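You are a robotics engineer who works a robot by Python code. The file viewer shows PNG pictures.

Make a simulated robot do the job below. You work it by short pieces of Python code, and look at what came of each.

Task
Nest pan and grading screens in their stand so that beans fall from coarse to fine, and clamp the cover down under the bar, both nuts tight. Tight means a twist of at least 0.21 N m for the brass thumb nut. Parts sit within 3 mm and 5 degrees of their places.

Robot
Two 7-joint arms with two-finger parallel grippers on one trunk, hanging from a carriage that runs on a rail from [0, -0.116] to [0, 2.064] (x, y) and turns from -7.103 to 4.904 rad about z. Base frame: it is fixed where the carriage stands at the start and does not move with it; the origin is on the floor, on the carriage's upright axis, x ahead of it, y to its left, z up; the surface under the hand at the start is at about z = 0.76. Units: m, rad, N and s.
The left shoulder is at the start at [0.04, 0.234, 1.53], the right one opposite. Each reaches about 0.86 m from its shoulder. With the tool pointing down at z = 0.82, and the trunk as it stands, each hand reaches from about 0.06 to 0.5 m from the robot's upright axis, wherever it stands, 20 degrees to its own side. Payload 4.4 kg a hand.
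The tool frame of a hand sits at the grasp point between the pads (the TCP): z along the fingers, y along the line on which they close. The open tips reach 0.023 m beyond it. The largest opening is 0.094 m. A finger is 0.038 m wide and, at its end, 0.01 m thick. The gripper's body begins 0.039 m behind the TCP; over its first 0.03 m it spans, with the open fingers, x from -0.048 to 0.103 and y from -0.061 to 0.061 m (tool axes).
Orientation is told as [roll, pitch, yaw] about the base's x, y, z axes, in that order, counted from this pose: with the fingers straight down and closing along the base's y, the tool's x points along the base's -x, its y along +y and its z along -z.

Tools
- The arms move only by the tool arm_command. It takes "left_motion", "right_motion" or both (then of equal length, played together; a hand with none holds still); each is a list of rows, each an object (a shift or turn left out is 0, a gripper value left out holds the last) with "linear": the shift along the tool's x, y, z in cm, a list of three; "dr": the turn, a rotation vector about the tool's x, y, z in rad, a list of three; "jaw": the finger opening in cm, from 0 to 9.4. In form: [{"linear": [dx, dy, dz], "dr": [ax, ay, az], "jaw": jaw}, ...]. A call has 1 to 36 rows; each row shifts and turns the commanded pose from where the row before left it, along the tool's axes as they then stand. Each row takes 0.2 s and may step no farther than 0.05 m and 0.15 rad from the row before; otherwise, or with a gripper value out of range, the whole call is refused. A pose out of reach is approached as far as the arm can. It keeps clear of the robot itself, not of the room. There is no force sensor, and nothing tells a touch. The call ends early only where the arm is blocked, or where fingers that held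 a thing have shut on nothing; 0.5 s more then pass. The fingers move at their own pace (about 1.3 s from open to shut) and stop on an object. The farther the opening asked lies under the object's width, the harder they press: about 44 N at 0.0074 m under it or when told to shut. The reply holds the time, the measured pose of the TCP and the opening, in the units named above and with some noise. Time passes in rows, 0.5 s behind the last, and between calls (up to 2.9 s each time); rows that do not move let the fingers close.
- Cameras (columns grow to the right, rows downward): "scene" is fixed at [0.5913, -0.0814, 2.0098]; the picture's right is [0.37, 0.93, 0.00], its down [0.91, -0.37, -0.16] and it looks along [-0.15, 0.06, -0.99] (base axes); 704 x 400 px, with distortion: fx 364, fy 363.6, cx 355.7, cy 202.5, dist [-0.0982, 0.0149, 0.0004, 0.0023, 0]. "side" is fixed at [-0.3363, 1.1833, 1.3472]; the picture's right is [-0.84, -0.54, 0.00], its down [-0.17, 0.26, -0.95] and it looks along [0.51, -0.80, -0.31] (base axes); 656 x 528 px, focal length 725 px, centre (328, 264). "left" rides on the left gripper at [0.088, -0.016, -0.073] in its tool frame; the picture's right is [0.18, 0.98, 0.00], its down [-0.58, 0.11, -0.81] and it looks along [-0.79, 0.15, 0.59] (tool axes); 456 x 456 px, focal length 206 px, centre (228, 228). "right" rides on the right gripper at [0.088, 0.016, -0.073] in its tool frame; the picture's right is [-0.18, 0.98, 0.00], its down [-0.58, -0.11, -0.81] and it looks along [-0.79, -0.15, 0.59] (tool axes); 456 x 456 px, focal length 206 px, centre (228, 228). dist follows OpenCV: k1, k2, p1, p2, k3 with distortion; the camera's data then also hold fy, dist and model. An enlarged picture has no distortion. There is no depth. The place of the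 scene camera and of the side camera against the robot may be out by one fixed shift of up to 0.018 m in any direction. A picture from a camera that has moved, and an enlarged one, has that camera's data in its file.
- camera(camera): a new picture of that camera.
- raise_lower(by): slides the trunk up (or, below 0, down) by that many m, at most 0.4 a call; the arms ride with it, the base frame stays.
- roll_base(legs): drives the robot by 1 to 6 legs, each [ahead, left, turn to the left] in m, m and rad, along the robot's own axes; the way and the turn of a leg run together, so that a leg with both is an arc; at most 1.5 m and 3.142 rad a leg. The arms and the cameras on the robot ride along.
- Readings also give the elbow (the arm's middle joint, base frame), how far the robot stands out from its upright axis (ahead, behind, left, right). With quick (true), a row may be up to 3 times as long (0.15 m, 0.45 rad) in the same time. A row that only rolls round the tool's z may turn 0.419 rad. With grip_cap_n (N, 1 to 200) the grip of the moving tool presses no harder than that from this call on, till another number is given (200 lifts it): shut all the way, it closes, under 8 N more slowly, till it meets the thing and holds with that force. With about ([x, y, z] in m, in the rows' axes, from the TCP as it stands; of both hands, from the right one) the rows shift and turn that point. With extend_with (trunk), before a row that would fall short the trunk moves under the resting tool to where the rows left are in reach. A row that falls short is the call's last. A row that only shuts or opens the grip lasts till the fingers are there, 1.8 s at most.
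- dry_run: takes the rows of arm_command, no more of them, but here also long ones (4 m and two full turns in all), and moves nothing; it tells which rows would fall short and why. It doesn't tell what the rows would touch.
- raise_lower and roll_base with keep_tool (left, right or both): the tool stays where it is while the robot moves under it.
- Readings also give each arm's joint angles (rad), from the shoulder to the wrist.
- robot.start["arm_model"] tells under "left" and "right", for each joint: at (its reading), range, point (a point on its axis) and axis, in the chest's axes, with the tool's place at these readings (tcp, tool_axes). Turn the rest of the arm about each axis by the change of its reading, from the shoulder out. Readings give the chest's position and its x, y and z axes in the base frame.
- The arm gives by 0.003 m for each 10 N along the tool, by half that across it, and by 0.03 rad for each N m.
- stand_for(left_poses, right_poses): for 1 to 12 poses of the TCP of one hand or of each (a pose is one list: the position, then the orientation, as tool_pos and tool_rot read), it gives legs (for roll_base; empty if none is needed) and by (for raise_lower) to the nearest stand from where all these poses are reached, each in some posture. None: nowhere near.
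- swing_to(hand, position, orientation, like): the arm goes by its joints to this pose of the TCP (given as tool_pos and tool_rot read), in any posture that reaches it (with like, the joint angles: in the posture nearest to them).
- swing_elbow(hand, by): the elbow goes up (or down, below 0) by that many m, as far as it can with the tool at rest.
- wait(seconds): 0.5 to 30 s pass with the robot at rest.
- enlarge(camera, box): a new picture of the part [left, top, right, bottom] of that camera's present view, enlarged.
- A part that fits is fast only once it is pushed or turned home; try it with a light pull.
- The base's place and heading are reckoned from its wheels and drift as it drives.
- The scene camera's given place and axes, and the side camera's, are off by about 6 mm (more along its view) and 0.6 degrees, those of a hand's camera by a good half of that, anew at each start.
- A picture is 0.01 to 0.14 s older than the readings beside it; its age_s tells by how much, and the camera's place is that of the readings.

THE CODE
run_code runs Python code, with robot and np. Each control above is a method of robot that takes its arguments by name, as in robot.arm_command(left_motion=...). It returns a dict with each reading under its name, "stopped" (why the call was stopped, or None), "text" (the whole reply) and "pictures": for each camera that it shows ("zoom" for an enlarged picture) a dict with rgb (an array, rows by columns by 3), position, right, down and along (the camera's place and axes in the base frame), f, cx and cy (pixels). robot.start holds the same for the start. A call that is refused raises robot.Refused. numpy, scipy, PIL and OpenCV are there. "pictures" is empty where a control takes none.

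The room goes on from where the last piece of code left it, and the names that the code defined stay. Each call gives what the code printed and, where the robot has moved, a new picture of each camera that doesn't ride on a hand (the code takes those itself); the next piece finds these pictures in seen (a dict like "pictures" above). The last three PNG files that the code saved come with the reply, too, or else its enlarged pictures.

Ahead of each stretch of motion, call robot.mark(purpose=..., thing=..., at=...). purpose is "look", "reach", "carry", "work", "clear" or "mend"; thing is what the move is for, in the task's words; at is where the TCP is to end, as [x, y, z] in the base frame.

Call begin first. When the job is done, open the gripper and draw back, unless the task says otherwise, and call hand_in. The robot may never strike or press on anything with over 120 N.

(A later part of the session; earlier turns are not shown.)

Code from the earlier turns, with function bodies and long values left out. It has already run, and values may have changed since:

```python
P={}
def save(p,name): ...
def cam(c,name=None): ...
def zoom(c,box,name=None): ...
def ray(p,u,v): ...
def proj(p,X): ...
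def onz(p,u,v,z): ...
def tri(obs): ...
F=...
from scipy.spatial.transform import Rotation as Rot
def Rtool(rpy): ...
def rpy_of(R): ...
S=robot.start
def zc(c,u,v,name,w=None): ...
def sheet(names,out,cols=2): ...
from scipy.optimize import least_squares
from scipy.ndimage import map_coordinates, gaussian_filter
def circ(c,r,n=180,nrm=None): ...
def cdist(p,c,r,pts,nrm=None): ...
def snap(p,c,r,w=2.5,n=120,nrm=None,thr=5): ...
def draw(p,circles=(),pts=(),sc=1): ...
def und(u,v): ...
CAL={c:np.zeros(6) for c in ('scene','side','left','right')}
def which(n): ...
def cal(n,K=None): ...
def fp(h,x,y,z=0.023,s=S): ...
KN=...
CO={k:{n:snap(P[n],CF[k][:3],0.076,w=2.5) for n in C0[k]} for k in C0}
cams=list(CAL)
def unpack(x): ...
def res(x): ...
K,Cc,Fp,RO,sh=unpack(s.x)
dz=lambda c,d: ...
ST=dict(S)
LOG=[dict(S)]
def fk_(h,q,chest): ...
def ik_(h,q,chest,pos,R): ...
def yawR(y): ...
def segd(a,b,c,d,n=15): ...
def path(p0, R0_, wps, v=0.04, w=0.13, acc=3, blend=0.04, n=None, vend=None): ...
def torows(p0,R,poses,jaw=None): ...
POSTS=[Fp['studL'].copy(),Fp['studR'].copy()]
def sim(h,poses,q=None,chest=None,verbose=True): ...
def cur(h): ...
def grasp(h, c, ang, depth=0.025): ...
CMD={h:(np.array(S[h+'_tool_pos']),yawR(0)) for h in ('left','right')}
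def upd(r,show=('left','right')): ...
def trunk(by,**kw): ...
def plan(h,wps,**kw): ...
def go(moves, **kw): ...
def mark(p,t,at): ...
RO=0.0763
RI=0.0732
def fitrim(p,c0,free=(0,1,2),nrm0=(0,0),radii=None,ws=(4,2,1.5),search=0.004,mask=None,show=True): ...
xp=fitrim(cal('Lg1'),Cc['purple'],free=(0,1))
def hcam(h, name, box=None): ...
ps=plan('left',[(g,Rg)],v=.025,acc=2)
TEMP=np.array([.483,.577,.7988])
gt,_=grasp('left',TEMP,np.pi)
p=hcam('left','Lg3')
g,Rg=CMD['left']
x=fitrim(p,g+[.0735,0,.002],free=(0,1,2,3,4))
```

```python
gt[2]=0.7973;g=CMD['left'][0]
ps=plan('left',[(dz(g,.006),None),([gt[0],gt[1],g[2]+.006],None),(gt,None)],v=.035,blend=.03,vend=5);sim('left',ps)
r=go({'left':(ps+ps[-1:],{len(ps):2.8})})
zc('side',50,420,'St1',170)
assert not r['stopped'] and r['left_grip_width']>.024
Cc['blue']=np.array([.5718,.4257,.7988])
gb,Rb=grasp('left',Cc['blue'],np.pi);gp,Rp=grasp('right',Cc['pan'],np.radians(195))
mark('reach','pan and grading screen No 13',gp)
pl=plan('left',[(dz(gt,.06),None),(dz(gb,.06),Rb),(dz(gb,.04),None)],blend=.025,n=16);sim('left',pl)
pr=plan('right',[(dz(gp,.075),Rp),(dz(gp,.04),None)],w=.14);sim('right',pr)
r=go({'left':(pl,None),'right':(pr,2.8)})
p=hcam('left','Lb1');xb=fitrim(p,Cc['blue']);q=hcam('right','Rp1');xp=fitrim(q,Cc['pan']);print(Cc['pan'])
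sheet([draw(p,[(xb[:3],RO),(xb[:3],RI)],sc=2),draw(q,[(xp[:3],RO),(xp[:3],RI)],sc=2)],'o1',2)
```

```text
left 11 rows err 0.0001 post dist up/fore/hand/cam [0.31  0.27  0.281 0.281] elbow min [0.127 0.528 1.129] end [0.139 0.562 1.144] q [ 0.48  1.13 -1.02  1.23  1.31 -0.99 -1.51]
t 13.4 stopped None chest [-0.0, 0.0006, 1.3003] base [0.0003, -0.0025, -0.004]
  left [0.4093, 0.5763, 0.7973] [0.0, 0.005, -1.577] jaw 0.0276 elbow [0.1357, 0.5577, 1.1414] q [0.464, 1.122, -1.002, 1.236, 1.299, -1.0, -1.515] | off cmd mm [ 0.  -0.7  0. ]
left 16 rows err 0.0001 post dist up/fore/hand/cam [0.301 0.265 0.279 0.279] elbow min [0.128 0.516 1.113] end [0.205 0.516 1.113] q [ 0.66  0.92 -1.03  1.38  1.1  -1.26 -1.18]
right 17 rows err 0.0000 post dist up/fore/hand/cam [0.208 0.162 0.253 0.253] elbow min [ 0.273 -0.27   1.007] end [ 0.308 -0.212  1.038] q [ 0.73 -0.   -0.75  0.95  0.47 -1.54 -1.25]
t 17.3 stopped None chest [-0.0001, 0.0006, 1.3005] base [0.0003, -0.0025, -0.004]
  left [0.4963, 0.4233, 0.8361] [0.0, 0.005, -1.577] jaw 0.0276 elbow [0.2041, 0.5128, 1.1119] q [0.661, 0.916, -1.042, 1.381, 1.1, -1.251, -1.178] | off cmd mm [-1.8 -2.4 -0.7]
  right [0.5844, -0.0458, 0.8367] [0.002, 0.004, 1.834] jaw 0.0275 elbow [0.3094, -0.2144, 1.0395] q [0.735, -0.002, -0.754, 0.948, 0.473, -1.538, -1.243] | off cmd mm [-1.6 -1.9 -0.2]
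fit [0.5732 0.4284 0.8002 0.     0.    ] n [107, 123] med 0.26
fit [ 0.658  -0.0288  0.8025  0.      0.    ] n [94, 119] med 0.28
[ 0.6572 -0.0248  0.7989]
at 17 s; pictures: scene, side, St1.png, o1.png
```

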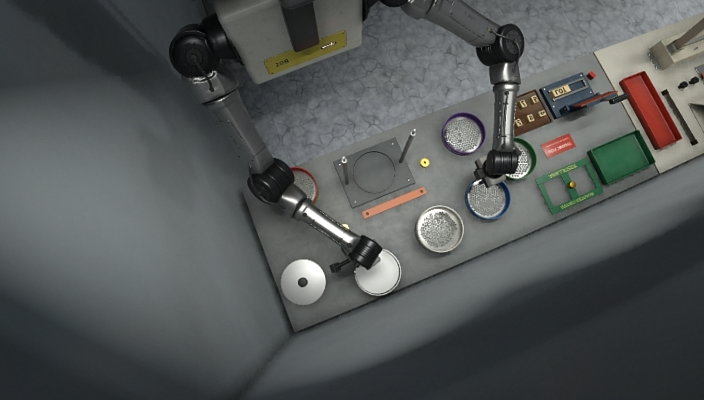

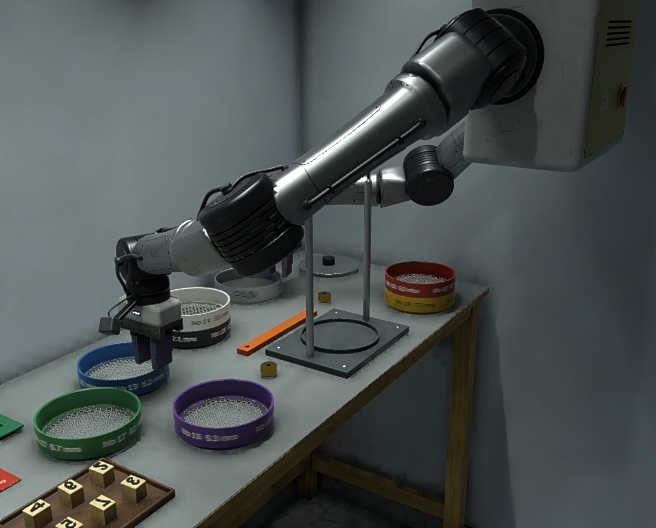

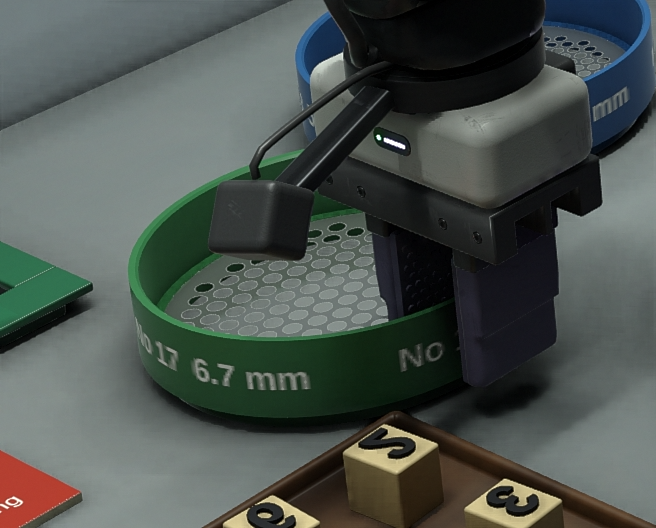

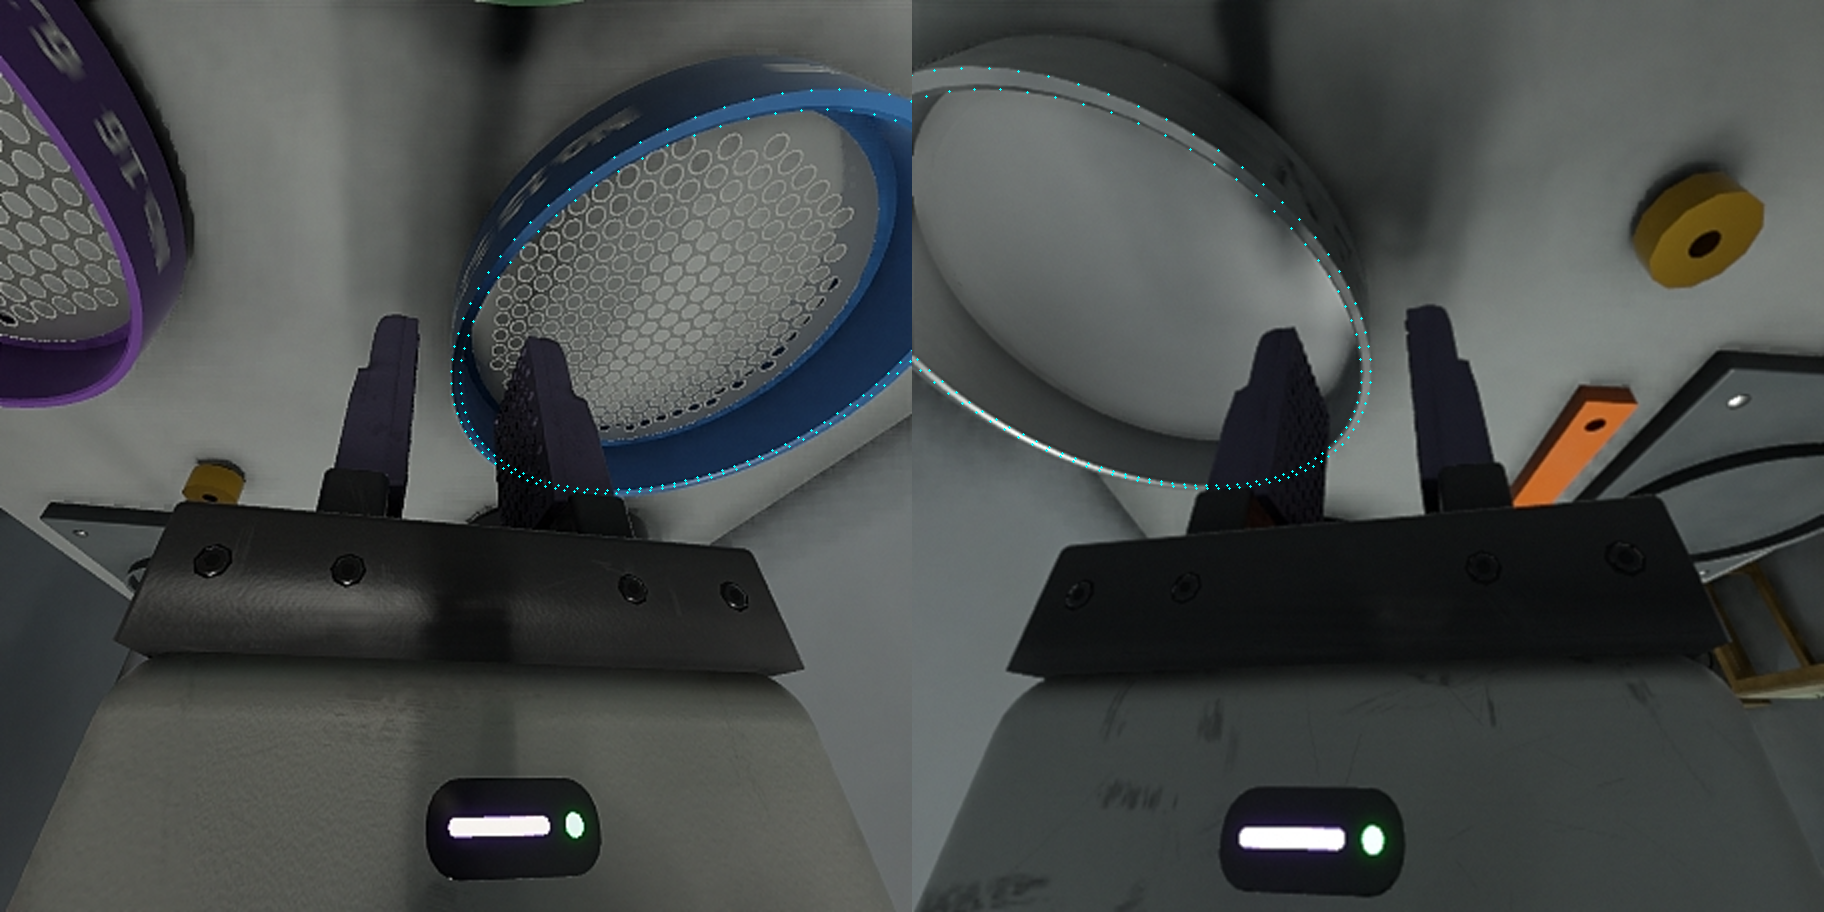

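```python
def hcam(h,name,box=None):
    p=dict(cam(h) if box is None else zoom(h,box));p['tcp']=cur(h);P[name]=p;return cal(name)
hcam('left','Lb1');hcam('right','Rp1')
xb=fitrim(cal('Lb1'),Cc['blue']);xp=fitrim(cal('Rp1'),Cc['pan']+[0,-.004,.003]);xg=fitrim(cal('Lg1'),Cc['green']);xu=fitrim(cal('Lg1'),Cc['purple'],free=(0,1))
CO['blue']={'Lb1':snap(cal('Lb1'),xb[:3],RO,w=1.2,n=100)};CO['pan']['Rp1']=snap(cal('Rp1'),xp[:3],RO,w=1.2,n=100);CO['green']['Lg1']=snap(cal('Lg1'),xg[:3],RO,w=1.2,n=100);CO['purple']['Lg1']=snap(cal('Lg1'),xu[:3],RO,w=1.2,n=100)
zc('side',122,375,'Sblue');xs=fitrim(cal('Sblue'),Cc['blue'],free=(0,1));CO['blue']['Sblue']=snap(cal('Sblue'),xs[:3],RO,w=1.5,n=100)
zc('scene',488,200,'Ablue');xs=fitrim(cal('Ablue'),Cc['blue'],free=(0,1));CO['blue']['Ablue']=snap(cal('Ablue'),xs[:3],RO,w=1.5,n=100)
for k,n,old in [('pan','Lpan','L1'),('white','Lwhite','L1'),('green','Lgreen','L0'),('pan','Rpan','R1')]:
    CO[k].pop(old,None);CO[k][n]=snap(cal(n),Cc[k],RO,w=3,n=80)
F['nutR'].append(('Rp1',(1705-912)/2,243/2));F['scrFR'].append(('Rp1',(1738-912)/2,401/2))
F['barR']=[('A2',249,243.5),('Rp1',(1595-912)/2,424.5/2)];Fp['barR']=np.array([.462,.019,.771])
F['nutL'].append(('Lg1',227/2,444/2));F['scrNL'].append(('Lg1',105/2,483/2));F['scrFL'].append(('Lg1',299.5/2,501.5/2))
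RAIL={'Lb1':np.array([(212.5,560),(734,596),(347,570),(633,589),(179,503),(748,549),(117,637),(803,668)])/2,'Rp1':np.array([(166,593),(713,557),(273,587),(572,567),(153,548),(747,495),(95,668),(815,645)])/2}
ck=list(CO);fk=list(F);res0=res
def res2(x):
    K=unpack(x)[0];g=x[-12:].reshape(4,3);T=np.array([[a[0],s*a[1],a[2]] for a in g for s in(-1,1)]);o=list(res0(x))
    for n,uv in RAIL.items():
        pos,R=P[n]['tcp'];o+=list((proj(cal(n,K),pos+T@R.T)-uv).ravel()/1.0)
    c=unpack(x)[1];o+=list((c['green']-c['blue']-[0,0,.032])/[.0007,.0007,.0002])
    return np.array(o)
x0=np.concatenate([CAL[c] for c in cams]+[Cc[k] for k in ck]+[Fp[k] for k in fk]+[[.0763],sh,[.024,.042,-.05,.024,.022,-.05,.024,.05,-.04,.024,.05,-.06]])
s=least_squares(res2,x0,x_scale=0.001,max_nfev=15,loss='soft_l1')
K,Cc_,Fp_,r_,sh=unpack(s.x);print(s.cost,r_,sh,s.x[-12:]);[print(k,v) for d in (K,Cc_,Fp_) for k,v in d.items()];print(s.fun[-35:].round(1))
for l in LOG:
    print([((fk_(h,l[h+'_joint angles'],np.array(l['chest position']))[0]-l[h+'_tool_pos'])*1000).round(1) for h in('left','right')])
for n in('Lb1','Rp1','Lg3'):print(P[n]['tcp'][1].T@(P[n]['position']-P[n]['tcp'][0]))
```

```text
fit [0.5715 0.4256 0.7994 0.     0.    ] n [98, 126] med 0.25
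fit [ 0.6564 -0.0306  0.8019  0.      0.    ] n [101, 128] med 0.31
fit [0.5724 0.4265 0.8317 0.     0.    ] n [101, 131] med 0.28
fit [0.3309 0.4468 0.7986 0.     0.    ] n [69, 64] med 0.26
fit [0.5698 0.4265 0.7988 0.     0.    ] n [122, 90] med 0.38
fit [0.5687 0.4262 0.7988 0.     0.    ] n [160, 129] med 0.41
102.61983445687264 0.0765263992788979 [0.0037 0.0054 0.0035] [ 0.0254  0.041  -0.048   0.0247  0.0228 -0.0479  0.0241  0.0491 -0.0388
  0.0251  0.0483 -0.0587]
scene [ 0.009   0.006  -0.0077 -0.0019 -0.0041  0.0012]
side [-0.0031 -0.0006 -0.0062 -0.0062 -0.0032 -0.0004]
left [-0.0014 -0.0008  0.0032  0.0037 -0.0019  0.0053]
right [ 0.0018 -0.0007  0.0052 -0.0003  0.0025 -0.0004]
pan [ 0.6574 -0.0271  0.7986]
white [0.6058 0.2166 0.8312]
red [ 0.3    -0.1824  0.8312]
green [0.5716 0.4244 0.8302]
purple [0.329  0.4452 0.7985]
ring [0.3358 0.0957 0.7814]
blue [0.5707 0.4247 0.7984]
studL [0.336  0.198  1.0873]
studR [ 0.3361 -0.0067  1.0875]
shL [0.3359 0.1982 1.0599]
shR [ 0.3364 -0.0066  1.0602]
nutL [0.372  0.2745 0.7781]
nutR [ 0.481  -0.0748  0.7782]
barL [0.4617 0.2226 0.7711]
scrFL [0.4074 0.1982 0.7732]
scrNL [0.2634 0.1978 0.7733]
scrFR [ 0.4077 -0.0059  0.7733]
scrNR [ 0.2637 -0.0069  0.7732]
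barc1 [0.4742 0.2384 0.7704]
barc2 [0.4487 0.2379 0.7711]
barc3 [0.4499 0.0021 0.7707]
barR [0.463  0.018  0.7709]
[ 0.1  0.6  0.3 -0.7 -0.1  0.3 -0.2 -0.2 -0.  -0.1  0.1  0.4  0.4  2.5
 -0.2 -0.7  0.3  0.5  0.1 -0.5 -0.2  0.2 -0.1 -0.2  0.1 -0.2  0.1 -0.1
 -0.1  0.8  0.5 -2.2  1.3 -0.4 -0.9]
[array([ 0.3, -1.7,  1.7]), array([-0.3, -0.6,  0.6])]
[array([ 0.1,  0.3, -1. ]), array([0.2, 1.5, 0.3])]
[array([-1.3,  1.9, -0.7]), array([ 0.2,  1.4, -0.2])]
[array([-0.7, -0. , -1.6]), array([ 0.2,  1.3, -0.1])]
[array([0.8, 0.1, 0.8]), array([ 0.3,  1.4, -0.1])]
[array([-0.4, -0.5, -1.1]), array([ 0.2,  1.4, -0.1])]
[array([ 0.2,  0.8, -1.6]), array([0.7, 2.5, 0.2])]
[ 0.0876 -0.0167 -0.0729]
[ 0.0863  0.016  -0.0731]
[ 0.086  -0.0176 -0.0742]
at 17 s; pictures: Sblue.png, Ablue.png
```

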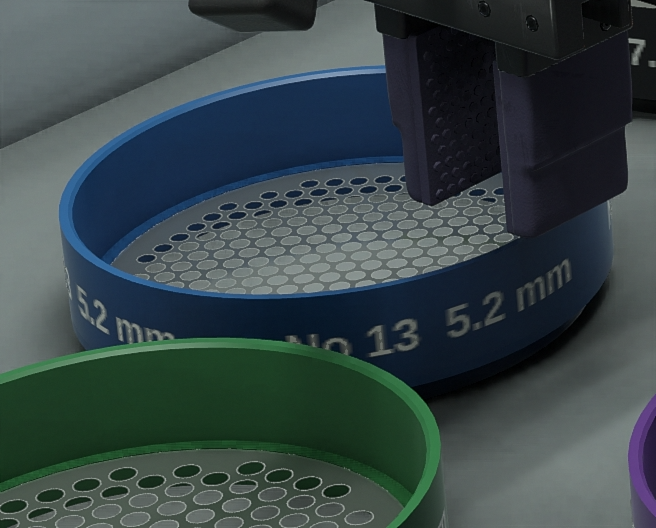

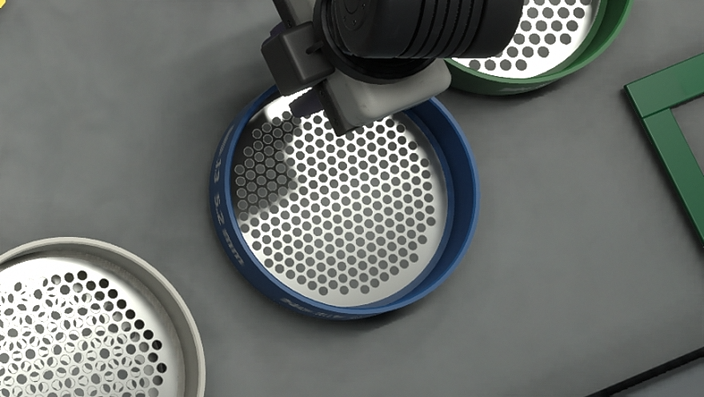

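```python
def mount(h):
    s=1 if h=='left' else -1
    a=np.array([-.7924,.1484*s,.5917]);a/=np.linalg.norm(a);r=np.array([.1841*s,.9829,0]);r-=a*(r@a);r/=np.linalg.norm(r)
    return np.array([.0876,-.0164*s,-.0733]),np.stack([r,np.cross(a,r),a],1)
def fuse(h,p,st=None):
    st=st or ST;m,A=mount(h)
    R1=Rtool(st[h+'_tool_rot']);p2,R2,_,_=fk_(h,st[h+'_joint angles'],np.zeros(3));Cx=Rot.from_matrix(np.array(st['chest axes']).T).as_matrix();p2=Cx@p2+st['chest position'];R2=Cx@R2
    R3=np.stack([p['right'],p['down'],p['along']],1)@A.T
    R=Rot.from_matrix([R1,R2,R3]).mean([1,.4,1]).as_matrix()
    return (np.array(st[h+'_tool_pos'])+.6*(p2-[0,.0006,0])+p['position']-R@m)/2.6,R
def place(p,h,pos,R):
    m,A=mount(h);p=dict(p);p['position']=pos+R@m;p['right'],p['down'],p['along']=(R@A).T;p['tcp']=(pos,R);return p
EST={}
def hcam(h,name,box=None):
    p=cam(h) if box is None else zoom(h,box);EST[h]=fuse(h,p);P[name]=place(p,h,*EST[h]);return cal(name)
hcam('left','Lb1');hcam('right','Rp1')
P['Lg1']=place(P['Lg1'],'left',*fuse('left',P['Lg1'],LOG[2]))
for n in ('Lpan','Lwhite','Lgreen','Rpan','Rcover'):
    h=which(n);P[n]=place(P[n],h,*fuse(h,P[n],S))
f0={h:P[n]['tcp'][0]-S[h+'_tool_pos'] for h,n in(('left','Lpan'),('right','Rpan'))};print(f0)
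KN=[(n,X+f0['right' if n=='SR' else 'left'],uv) for n,X,uv in KN]
for n,e in(('Sg1',P['Lg1']['tcp']),):
    for t,uv in [((.019,.0162,.023),(774,556)),((.019,-.0162,.023),(886,591)),((-.019,-.0252,.023),(1055,537))]: KN.append((n,e[0]+e[1]@t,np.array(uv)/2))
e=P['Lb1']['tcp']
for t,uv in [((.019,.0148,.023),(431,205)),((.019,-.0148,.023),(509,231)),((-.019,-.0238,.023),(629,190))]: KN.append(('Sblue',e[0]+e[1]@t,np.array(uv)))
s=least_squares(res2,s.x,x_scale=0.001,max_nfev=15,loss='soft_l1')
K,Cc_,Fp_,r_,sh=unpack(s.x);print(s.cost,r_,sh,s.x[-12:]);[print(k,v) for d in (K,Cc_,Fp_) for k,v in d.items()];print((s.fun[:2*len(KN)]*3).round(1))
for k in fk: print(k,[(n,(proj(cal(n,K),Fp_[k])[0]-(u,v)).round(1)) for n,u,v in F[k]])
for k in ck: print(k,[(n,np.std(cdist(cal(n,K),Cc_[k],r_,o)).round(1),np.mean(cdist(cal(n,K),Cc_[k],r_,o)).round(1)) for n,o in CO[k].items()])
```

```text
{'left': array([-0.0002, -0.0012,  0.0008]), 'right': array([-0.0002, -0.0002,  0.    ])}
96.2593174315957 0.07641733729046467 [0.0039 0.0049 0.0035] [ 0.0251  0.0407 -0.0485  0.0247  0.0226 -0.0484  0.0237  0.0489 -0.0393
  0.0247  0.0482 -0.0591]
scene [ 0.0082  0.0056 -0.0063 -0.0022 -0.0032  0.0012]
side [-0.0036 -0.0011 -0.005  -0.0063 -0.0029  0.0001]
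left [-0.0015 -0.0002  0.0037  0.0071 -0.0029  0.0043]
right [ 0.001   0.0005  0.0065  0.0007  0.0078 -0.0018]
pan [ 0.6571 -0.0264  0.7994]
white [0.6057 0.2165 0.8318]
red [ 0.3001 -0.1819  0.8316]
green [0.5717 0.4241 0.8308]
purple [0.3293 0.4449 0.799 ]
ring [0.336  0.0957 0.7819]
blue [0.5706 0.4245 0.7991]
studL [0.3361 0.1979 1.0876]
studR [ 0.3362 -0.0066  1.0877]
shL [0.3361 0.198  1.0602]
shR [ 0.3365 -0.0065  1.0604]
nutL [0.3723 0.2744 0.7787]
nutR [ 0.4809 -0.0743  0.7787]
barL [0.4618 0.2225 0.7716]
scrFL [0.4076 0.1981 0.7737]
scrNL [0.2638 0.1977 0.7738]
scrFR [ 0.4077 -0.0058  0.7738]
scrNR [ 0.2639 -0.0067  0.7737]
barc1 [0.4743 0.2383 0.771 ]
barc2 [0.4488 0.2377 0.7716]
barc3 [0.45   0.0021 0.7712]
barR [0.4631 0.0181 0.7718]
[ 0.6 -0.2  0.4  0.6  2.1  0.4  2.4  0.9 -3.3 -1.3 -1.2 -0.3 -1.1  0.7
 -1.8  0.5 -0.4 -1.   0.8 -0.1 -3.6 -0.  -1.4  0.7 -0.8 -1.2  1.7  0.6
 -0.3  0.7  2.  -1.5]
studL [('A1', array([1.3, 0.2])), ('Stop', array([0.8, 0. ]))]
studR [('A1', array([-0.1, -0.4])), ('Stop', array([0. , 0.1]))]
shL [('A1', array([1.4, 0.6])), ('Stop', array([ 0.7, -0. ]))]
shR [('A1', array([-0.6, -0.4])), ('Stop', array([-0.5,  0.1]))]
nutL [('A1', array([0.4, 0.4])), ('S1', array([ 0.2, -0.2])), ('Lg1', array([-0.6, -0.1]))]
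nutR [('A2', array([-0.9, -1.1])), ('S1', array([-0.4, -0. ])), ('Rp1', array([-0.5, -0.3]))]
barL [('A2', array([0.2, 0.1])), ('S1', array([0.2, 0. ]))]
scrFL [('A1', array([0.2, 0.3])), ('S1', array([ 0.1, -0.1])), ('Lg1', array([-0.7, -0.3]))]
scrNL [('A1', array([0.9, 0.8])), ('S1', array([ 0.4, -0.1])), ('Lg1', array([-0.8,  0.4]))]
scrFR [('A2', array([-0.3, -0.4])), ('S1', array([-0.4,  0.1])), ('Rp1', array([ 0.1, -0.4]))]
scrNR [('A1', array([-0.1, -0.1])), ('S4', array([-0.1,  0.1]))]
barc1 [('A2', array([0.1, 0. ])), ('S1', array([0., 0.]))]
barc2 [('A2', array([-0.8, -0.4])), ('S1', array([-0.4, -0. ]))]
barc3 [('A2', array([-1.5, -0.6])), ('S1', array([-0.9,  0. ]))]
barR [('A2', array([-0.1, -0.1])), ('Rp1', array([-0.2,  0.1]))]
pan [('Apan', np.float64(0.7), np.float64(-0.2)), ('S2', np.float64(1.4), np.float64(1.3)), ('Rp1', np.float64(0.3), np.float64(-0.1)), ('Lpan', np.float64(0.5), np.float64(-0.2)), ('Rpan', np.float64(1.0), np.float64(-0.2))]
white [('Awhite', np.float64(0.6), np.float64(-0.2)), ('Swhite', np.float64(1.3), np.float64(0.7)), ('Lwhite', np.float64(0.6), np.float64(-0.4))]
red [('Ared', np.float64(1.6), np.float64(0.7)), ('S4', np.float64(1.3), np.float64(-0.2))]
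green [('Agreen', np.float64(2.7), np.float64(-0.3)), ('Sgreen', np.float64(1.1), np.float64(-0.2)), ('Lg1', np.float64(1.4), np.float64(-0.7)), ('Lgreen', np.float64(1.6), np.float64(1.4))]
purple [('Apurple', np.float64(1.6), np.float64(0.5)), ('Spurple', np.float64(0.6), np.float64(-0.5)), ('Lg1', np.float64(0.3), np.float64(0.1))]
ring [('Aring', np.float64(0.6), np.float64(-0.1)), ('Sring', np.float64(1.2), np.float64(0.7))]
blue [('Lb1', np.float64(0.9), np.float64(0.1)), ('Sblue', np.float64(0.4), np.float64(-0.4)), ('Ablue', np.float64(1.3), np.float64(0.3))]
at 17 s; pictures: none, as the robot has not moved
```

```python
CAL.update(K);Cc=dict(Cc_);Fp=dict(Fp_);RO=0.0762;RI=0.0731;RG=0.0735;BA=s
xb=fitrim(cal('Lb1'),Cc['blue']);xp=fitrim(cal('Rp1'),Cc['pan'])
def rebase(h): 
    print(h,'rebase mm',((EST[h][0]-CMD[h][0])*1000).round(1),Rot.from_matrix(EST[h][1]@CMD[h][1].T).as_rotvec().round(4));CMD[h]=(EST[h][0].copy(),EST[h][1].copy())
rebase('left');rebase('right')
gb,Rb=grasp('left',(xb[:3]+Cc['blue'])/2,np.pi);gp,Rp=grasp('right',(xp[:3]+Cc['pan'])/2,np.radians(195))
pl=plan('left',[(dz(gb,.015),Rb),(gb,None)],v=.025,acc=2,n=4);pr=plan('right',[(dz(gp,.015),Rp),(gp,None)],v=.025,acc=2,n=4)
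r=go({'left':(pl+pl[-1:],{len(pl):0}),'right':(pr+pr[-1:],{len(pr):0})})
p=hcam('left','Lb2');q=hcam('right','Rp2')
for h in CMD: print(h,((EST[h][0]-CMD[h][0])*1000).round(1),Rot.from_matrix(EST[h][1]@CMD[h][1].T).as_rotvec().round(4))
sheet([draw(p,[(Cc['blue'],RO),(Cc['blue'],RI),(dz(Cc['blue'],-.032),RO)],sc=2),draw(q,[(Cc['pan'],RO),(Cc['pan'],RI),(dz(Cc['pan'],-.032),RO)],sc=2)],'o1',2)
gs,Rs=grasp('right',dz(Cc['ring'],.032),np.pi)
for cy,cz in [(0,1.5),(.08,1.5),(.1,1.42),(.15,1.42),(.12,1.5)]:
    print(cy,cz);ch=np.array([0,cy,cz]);a=gp+[0,cy,cz-1.3]
    q_=sim('right',path(a,Rp,[([a[0]-.03,a[1],1.15],None),([gs[0],gs[1],1.15],Rs),(gs,None)],blend=.06),chest=ch)
    gr,Rr=grasp('right',Cc['red'],np.pi)
    q_=sim('right',path(gs,Rs,[(dz(gs,.1),None),(dz(gr,.08),None),(gr,None)],blend=.06),q=q_,chest=ch)
    gl,Rl=grasp('left',dz(Cc['ring'],.064),np.pi);a=gb+[0,cy,cz-1.3]
    q_=sim('left',path(a,Rb,[([a[0]-.1,a[1]-.1,1.15],None),([gs[0],gs[1],1.15],Rl),(gl,None)],blend=.06),chest=ch)
    gw,_=grasp('left',Cc['white'],np.pi)
    q_=sim('left',path(gl,Rl,[([gs[0],gs[1],1.15],Rl),([gw[0],gw[1],1.15],Rl),(dz(gw,-.032),None)],blend=.06),q=q_,chest=ch)
```

```text
fit [0.5701 0.4243 0.7999 0.     0.    ] n [92, 126] med 0.24
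fit [ 0.6566 -0.0266  0.7997  0.      0.    ] n [100, 125] med 0.36
left rebase mm [-1.9 -2.4 -1.2] [ 0.0047  0.0008 -0.0054]
right rebase mm [-1.4 -1.  -0.3] [-0.0047  0.0011  0.0008]
t 19.3 stopped None chest [-0.0, 0.0006, 1.3005] base [0.0003, -0.0025, -0.004]
  left [0.4978, 0.4261, 0.7978] [0.001, -0.006, -1.566] jaw 0.0053 elbow [0.2092, 0.4994, 1.099] q [0.635, 0.857, -1.047, 1.262, 1.091, -1.18, -1.227] | off cmd mm [1.  1.7 0.3]
  right [0.5863, -0.0446, 0.7975] [-0.002, -0.005, 1.83] jaw 0.0053 elbow [0.3077, -0.1964, 1.0406] q [0.742, -0.042, -0.757, 0.78, 0.468, -1.403, -1.286] | off cmd mm [ 0.4  0.9 -0.1]
left [ 1.   1.2 -0.1] [-0.0059 -0.0003  0.0039]
right [1.  1.1 0.2] [ 0.0045 -0.0009 -0.0019]
0 1.5
right 23 rows err 0.0000 post dist up/fore/hand/cam [0.233 0.093 0.088 0.075] elbow min [ 0.178 -0.257  1.157] end [ 0.178 -0.161  1.158] q [ 0.38 -0.11 -1.52  0.88  0.43 -1.06 -0.27]
right 14 rows err 0.0000 post dist up/fore/hand/cam [0.236 0.086 0.086 0.075] elbow min [ 0.144 -0.45   1.157] end [ 0.144 -0.425  1.194] q [ 0.32  0.62 -1.53  1.55  0.42 -0.99 -0.28]
left 22 rows err 0.0000 post dist up/fore/hand/cam [0.252 0.102 0.064 0.074] elbow min [0.161 0.361 1.168] end [0.161 0.361 1.168] q [ 0.34  0.43 -1.44  1.48  0.43 -1.14 -0.32]
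left 26 rows err 0.0222 post dist up/fore/hand/cam [0.148 0.067 0.091 0.074] elbow min [0.162 0.25  1.17 ] end [0.286 0.251 1.217] q [ 0.69  0.12 -1.24  0.34  1.05 -0.81 -1.3 ]
0.08 1.5
right 22 rows err 0.0000 post dist up/fore/hand/cam [0.193 0.098 0.105 0.075] elbow min [ 0.17  -0.226  1.147] end [ 0.17  -0.165  1.147] q [ 0.34  0.11 -1.47  1.14  0.4  -1.1  -0.3 ]
right 14 rows err 0.0000 post dist up/fore/hand/cam [0.242 0.086 0.086 0.075] elbow min [ 0.121 -0.418  1.148] end [ 0.122 -0.391  1.22 ] q [ 0.27  0.76 -1.45  1.56  0.47 -0.88 -0.4 ]
left 24 rows err 0.0000 post dist up/fore/hand/cam [0.244 0.096 0.068 0.074] elbow min [0.17  0.374 1.157] end [0.181 0.374 1.157] q [ 0.38  0.24 -1.51  1.36  0.43 -1.18 -0.24]
left 26 rows err 0.0256 post dist up/fore/hand/cam [0.162 0.079 0.091 0.074] elbow min [0.182 0.279 1.158] end [0.286 0.28  1.218] q [ 0.68 -0.02 -1.09  0.28  0.83 -0.84 -1.21]
0.1 1.42
right 24 rows err 0.0001 post dist up/fore/hand/cam [0.124 0.079 0.111 0.075] elbow min [ 0.223 -0.231  1.099] end [ 0.223 -0.204  1.099] q [ 0.53  0.27 -1.66  1.53  0.53 -1.26 -0.08]
right 14 rows err 0.0000 post dist up/fore/hand/cam [0.23  0.081 0.086 0.075] elbow min [ 0.153 -0.439  1.102] end [ 0.155 -0.42   1.204] q [ 0.51  0.95 -1.7   1.86  0.5  -0.95 -0.23]
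left 26 rows err 0.0000 post dist up/fore/hand/cam [0.226 0.076 0.069 0.074] elbow min [0.173 0.405 1.111] end [0.241 0.405 1.111] q [ 0.59  0.27 -1.69  1.63  0.57 -1.33 -0.01]
left 26 rows err 0.0000 post dist up/fore/hand/cam [0.166 0.076 0.091 0.074] elbow min [0.244 0.348 1.113] end [0.301 0.348 1.15 ] q [ 0.75  0.12 -1.34  0.64  0.94 -1.   -0.96]
0.15 1.42
right 24 rows err 0.0001 post dist up/fore/hand/cam [0.09  0.065 0.12  0.075] elbow min [ 0.206 -0.231  1.103] end [ 0.206 -0.199  1.103] q [ 0.49  0.39 -1.6   1.62  0.5  -1.25 -0.14]
right 14 rows err 0.0000 post dist up/fore/hand/cam [0.236 0.086 0.086 0.075] elbow min [ 0.127 -0.411  1.105] end [ 0.132 -0.391  1.224] q [ 0.45  1.04 -1.62  1.83  0.55 -0.86 -0.35]
left 27 rows err 0.0000 post dist up/fore/hand/cam [0.223 0.073 0.072 0.074] elbow min [0.173 0.405 1.108] end [0.249 0.406 1.108] q [ 0.6   0.14 -1.72  1.52  0.59 -1.33  0.01]
left 26 rows err 0.0001 post dist up/fore/hand/cam [0.165 0.073 0.091 0.074] elbow min [0.252 0.346 1.11 ] end [0.304 0.346 1.156] q [ 0.77 -0.02 -1.34  0.49  0.94 -0.98 -0.96]
0.12 1.5
right 22 rows err 0.0000 post dist up/fore/hand/cam [0.171 0.101 0.116 0.075] elbow min [ 0.159 -0.223  1.147] end [ 0.159 -0.162  1.147] q [ 0.31  0.21 -1.42  1.23  0.38 -1.1  -0.34]
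right 14 rows err 0.0000 post dist up/fore/hand/cam [0.247 0.086 0.086 0.075] elbow min [ 0.106 -0.396  1.148] end [ 0.109 -0.369  1.232] q [ 0.23  0.83 -1.39  1.55  0.51 -0.83 -0.49]
left 25 rows err 0.0000 post dist up/fore/hand/cam [0.242 0.093 0.07  0.074] elbow min [0.171 0.377 1.155] end [0.188 0.377 1.155] q [ 0.4   0.14 -1.54  1.27  0.44 -1.18 -0.21]
left 26 rows err 0.0301 post dist up/fore/hand/cam [0.175 0.088 0.091 0.074] elbow min [0.19  0.298 1.156] end [0.284 0.301 1.219] q [ 0.68 -0.07 -1.09  0.29  0.77 -0.86 -1.14]
at 19 s; pictures: scene, side, o1.png
```

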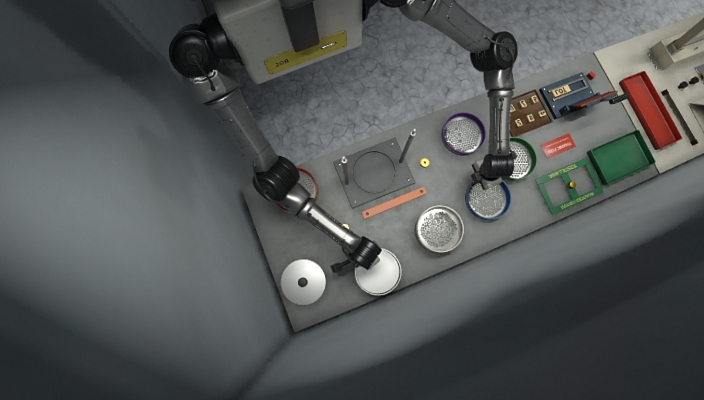

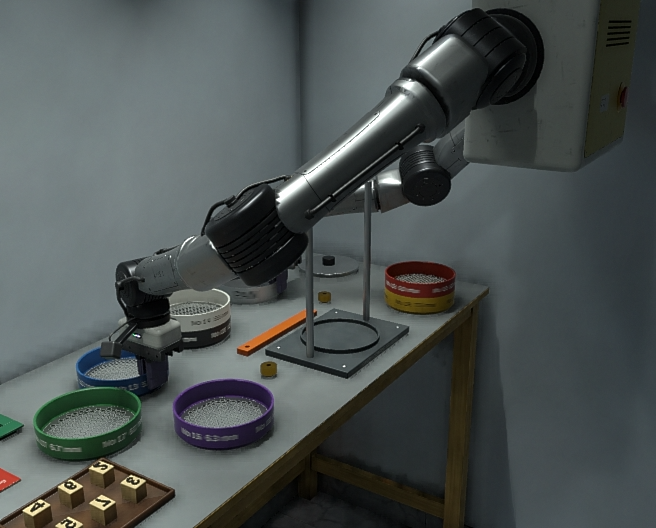

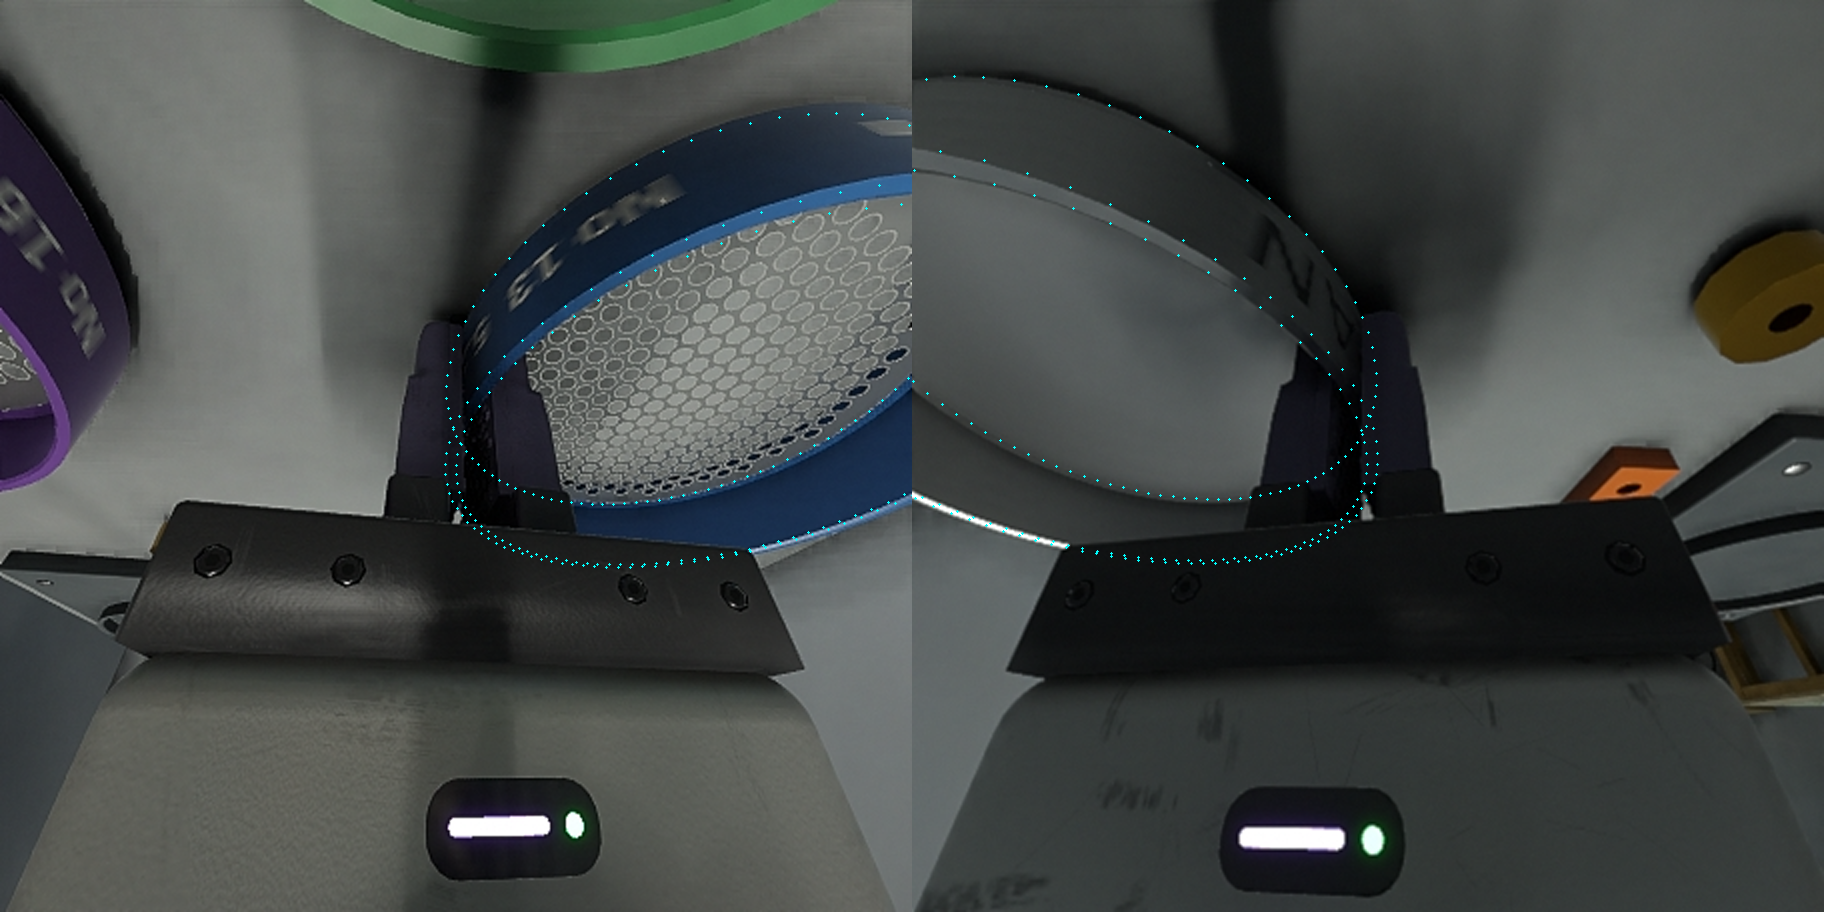

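```python
CMD['left']=(CMD['left'][0]+[.001,.0013,.0002],Rot.from_rotvec([-.0047,-.0008,.0045]).as_matrix()@CMD['left'][1])
CMD['right']=(CMD['right'][0]+[.001,.001,.0002],Rot.from_rotvec([.0040,-.001,-.0008]).as_matrix()@CMD['right'][1])
RING=Cc['ring'].copy()
def level(k): return dz(RING,.032*k)
def near_route(h,a,gs,z,Rs):
    s=1 if h=='left' else -1;py=POSTS[0 if h=='left' else 1][1];xb=RING[0]-.007-RO-.024-RG
    return [([a[0],a[1],min(z,a[2]+.07)],None),([xb,py+s*.05,z],Rs),([xb,py-s*.04,z],None),([xb+.062,gs[1],z],None),([gs[0],gs[1],z],None)]
def trial(cy,cz1,cz2,angw=160):
    print('==',cy,cz1,cz2);ch=np.array([0,cy,cz1]);ch2=np.array([0,cy,cz2]);d=cz1-cz2
    gs,Rs=grasp('right',level(1),np.pi);a=gp+[0,cy,cz1-1.3]
    qr=sim('right',path(a,Rp,[([a[0]-.1,gs[1],1.145],None),([gs[0],gs[1],1.145],Rs),(gs,None)],blend=.05),chest=ch)
    gr,Rr=grasp('right',Cc['red'],np.pi)
    qr=sim('right',path(gs,Rs,[(dz(gs,.07),None),([.22,0,.95],None),(dz(gr,.045+d),None)],blend=.05),q=qr,chest=ch)
    gl,Rl=grasp('left',level(2),np.pi);a=gb+[0,cy,cz1-1.3]
    ql=sim('left',path(a,Rb,[([a[0]-.08,a[1]-.15,1.15],None),([gs[0],gs[1],1.15],Rl),(gl,None)],blend=.04),chest=ch)
    gw,Rw=grasp('left',Cc['white'],np.radians(angw))
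    ql=sim('left',path(gl,Rl,[([gs[0],gs[1],1.15],Rl),([gw[0],gw[1],1.15],Rw),(dz(gw,.045+d),None)],blend=.06),q=ql,chest=ch)
    print(' white')
    ql=sim('left',path(dz(gw,.045),Rw,[(gw,None)]),q=ql,chest=ch2)
    gl=dz(gl,.032);ql=sim('left',path(gw,Rw,[([gw[0],gw[1],1.15],Rw),([gs[0],gs[1],1.15],Rl),(gl,None)],blend=.06),q=ql,chest=ch2)
    print(' red');gs=dz(gs,.096)
    qr=sim('right',path(dz(gr,.045),Rr,[(gr,None)]+near_route('right',gr,gs,gs[2]+.035,Rs)+[(gs,None)]),q=qr,chest=ch2)
    qr=sim('right',path(gs,Rs,[(dz(gs,.06),None),([.22,0,.96],None),(dz(gr,.03),None),(dz(gr,-.032),None)]),q=qr,chest=ch2)
    print(' purple');gu,Ru=grasp('left',Cc['purple'],np.pi)
    ql=sim('left',path(gl,Rl,[(dz(gl,.06),None),([.22,.2,.93],None),(dz(gu,.06),None),(gu,None)]),q=ql,chest=ch2);gl=dz(gl,.064)
    ql=sim('left',path(gu,Ru,near_route('left',gu,gl,gl[2]+.035,Rl)+[(gl,None)]),q=ql,chest=ch2)
    print(' green');ql=sim('left',path(gl,Rl,[(dz(gl,.06),None),([.22,.2,.99],None),(dz(gt,.08),None),(gt,None)]),q=ql,chest=ch2);gl=dz(gl,.032)
    ql=sim('left',path(gt,Ru,[(dz(gt,.1),None),([.32,.32,1.15],None),([gs[0],gs[1],1.15],Rl),(gl,None)]),q=ql,chest=ch2)
    print(' black');ql=sim('left',path(gl,Rl,[([gs[0],gs[1],1.15],Rl),([gw[0],gw[1],1.15],Rw),(dz(gw,-.032),None)],blend=.06),q=ql,chest=ch2)
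for a in [(.12,1.56,1.40),(.2,1.56,1.39)]: trial(*a)
```

```text
== 0.12 1.56 1.4
right 20 rows err 0.0000 post dist up/fore/hand/cam [0.218 0.118 0.118 0.075] elbow min [ 0.092 -0.186  1.19 ] end [ 0.115 -0.098  1.192] q [ 0.16  0.03 -1.07  0.87  0.19 -0.93 -0.63]
right 13 rows err 0.0000 post dist up/fore/hand/cam [0.267 0.109 0.109 0.075] elbow min [ 0.037 -0.412  1.19 ] end [ 0.037 -0.412  1.331] q [-0.11  0.98 -0.83  2.07  0.53 -1.23 -0.64]
left 24 rows err 0.0000 post dist up/fore/hand/cam [0.247 0.101 0.066 0.074] elbow min [0.17  0.336 1.208] end [0.17  0.336 1.208] q [ 0.35  0.03 -1.49  0.96  0.42 -0.99 -0.32]
left 21 rows err 0.0000 post dist up/fore/hand/cam [0.251 0.101 0.085 0.074] elbow min [0.171 0.344 1.208] end [0.303 0.443 1.307] q [ 0.78  0.32 -1.25  1.13  0.87 -1.29 -1.13]
 white
left 4 rows err 0.0000 post dist up/fore/hand/cam [0.225 0.154 0.205 0.205] elbow min [0.3   0.415 1.135] end [0.3   0.415 1.135] q [ 0.75  0.24 -1.26  0.94  0.86 -1.18 -1.21]
left 25 rows err 0.0000 post dist up/fore/hand/cam [0.217 0.071 0.085 0.074] elbow min [0.262 0.399 1.103] end [0.262 0.416 1.103] q [ 0.65  0.25 -1.69  1.75  0.62 -1.45  0.05]
 red
right 15 rows err 0.0000 post dist up/fore/hand/cam [0.294 0.114 0.126 0.075] elbow min [ 0.019 -0.414  1.035] end [ 0.101 -0.187  1.036] q [ 0.12  0.27 -1.02  1.94  0.25 -1.77 -0.5 ]
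right 14 rows err 0.0000 post dist up/fore/hand/cam [0.292 0.114 0.11  0.075] elbow min [ 0.022 -0.394  1.037] end [ 0.023 -0.374  1.129] q [-0.14  0.82 -0.8   1.81  0.47 -1.11 -0.76]
 purple
left 15 rows err 0.0000 post dist up/fore/hand/cam [0.231 0.072 0.108 0.074] elbow min [0.167 0.418 1.105] end [0.172 0.646 1.203] q [ 0.62  0.97 -1.8   1.75  0.61 -0.81 -0.31]
left 17 rows err 0.0001 post dist up/fore/hand/cam [0.233 0.074 0.126 0.074] elbow min [0.164 0.421 1.1  ] end [0.269 0.423 1.11 ] q [ 0.67  0.27 -1.6   1.93  0.66 -1.62  0.08]
 green
left 20 rows err 0.0000 post dist up/fore/hand/cam [0.233 0.075 0.104 0.074] elbow min [0.177 0.422 1.112] end [0.202 0.633 1.207] q [ 0.7   0.92 -1.57  1.18  1.27 -0.74 -1.17]
left 25 rows err 0.0000 post dist up/fore/hand/cam [0.23  0.077 0.078 0.074] elbow min [0.171 0.402 1.163] end [0.325 0.415 1.163] q [ 0.89  0.24 -1.77  2.    0.82 -1.55  0.26]
 black
left 23 rows err 0.0000 post dist up/fore/hand/cam [0.205 0.083 0.085 0.074] elbow min [0.319 0.393 1.151] end [0.319 0.393 1.151] q [ 0.84  0.19 -1.55  0.76  1.11 -0.99 -1.21]
== 0.2 1.56 1.39
right 20 rows err 0.0000 post dist up/fore/hand/cam [0.196 0.124 0.117 0.075] elbow min [ 0.045 -0.152  1.188] end [ 0.08  -0.071  1.188] q [ 0.05  0.16 -0.87  1.03  0.18 -0.95 -0.81]
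right 13 rows err 0.0000 post dist up/fore/hand/cam [0.289 0.109 0.109 0.075] elbow min [-0.001 -0.356  1.189] end [ 0.002 -0.356  1.369] q [-0.34  1.07 -0.52  2.02  0.66 -1.13 -0.84]
left 26 rows err 0.0000 post dist up/fore/hand/cam [0.248 0.101 0.07  0.074] elbow min [0.169 0.318 1.218] end [0.169 0.318 1.227] q [ 0.37 -0.23 -1.52  0.61  0.45 -0.91 -0.34]
left 20 rows err 0.0000 post dist up/fore/hand/cam [0.251 0.101 0.086 0.074] elbow min [0.172 0.332 1.218] end [0.317 0.462 1.308] q [ 0.81  0.15 -1.27  1.04  0.84 -1.32 -1.06]
 white
left 4 rows err 0.0000 post dist up/fore/hand/cam [0.241 0.163 0.205 0.205] elbow min [0.311 0.434 1.129] end [0.311 0.434 1.129] q [ 0.78  0.08 -1.28  0.84  0.83 -1.2  -1.14]
left 25 rows err 0.0000 post dist up/fore/hand/cam [0.215 0.065 0.085 0.074] elbow min [0.277 0.397 1.099] end [0.277 0.417 1.099] q [ 0.7   0.03 -1.73  1.59  0.69 -1.46  0.11]
 red
right 15 rows err 0.0001 post dist up/fore/hand/cam [0.307 0.121 0.126 0.075] elbow min [-0.029 -0.362  1.035] end [ 0.058 -0.157  1.035] q [-0.01  0.39 -0.82  2.08  0.26 -1.77 -0.66]
right 14 rows err 0.0000 post dist up/fore/hand/cam [0.305 0.115 0.11  0.075] elbow min [-0.016 -0.333  1.035] end [-0.014 -0.31   1.141] q [-0.32  0.87 -0.5   1.78  0.59 -1.06 -1.02]
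 purple
left 15 rows err 0.0000 post dist up/fore/hand/cam [0.227 0.066 0.108 0.074] elbow min [0.206 0.418 1.102] end [0.206 0.69  1.17 ] q [ 0.68  0.83 -1.86  1.81  0.56 -0.95 -0.13]
left 17 rows err 0.0000 post dist up/fore/hand/cam [0.226 0.068 0.126 0.074] elbow min [0.206 0.418 1.089] end [0.287 0.422 1.107] q [ 0.72  0.05 -1.64  1.75  0.72 -1.63  0.14]
 green
left 20 rows err 0.0000 post dist up/fore/hand/cam [0.227 0.069 0.104 0.074] elbow min [0.206 0.421 1.11 ] end [0.219 0.701 1.195] q [ 0.75  0.87 -1.64  1.36  1.09 -0.81 -0.87]
left 25 rows err 0.0000 post dist up/fore/hand/cam [0.227 0.074 0.078 0.074] elbow min [0.203 0.399 1.166] end [0.341 0.412 1.166] q [ 0.95  0.02 -1.79  1.82  0.91 -1.53  0.32]
 black
left 23 rows err 0.0000 post dist up/fore/hand/cam [0.217 0.08  0.085 0.074] elbow min [0.324 0.401 1.146] end [0.324 0.407 1.146] q [ 0.86  0.01 -1.59  0.63  1.12 -1.   -1.15]
at 19 s; pictures: none, as the robot has not moved
```

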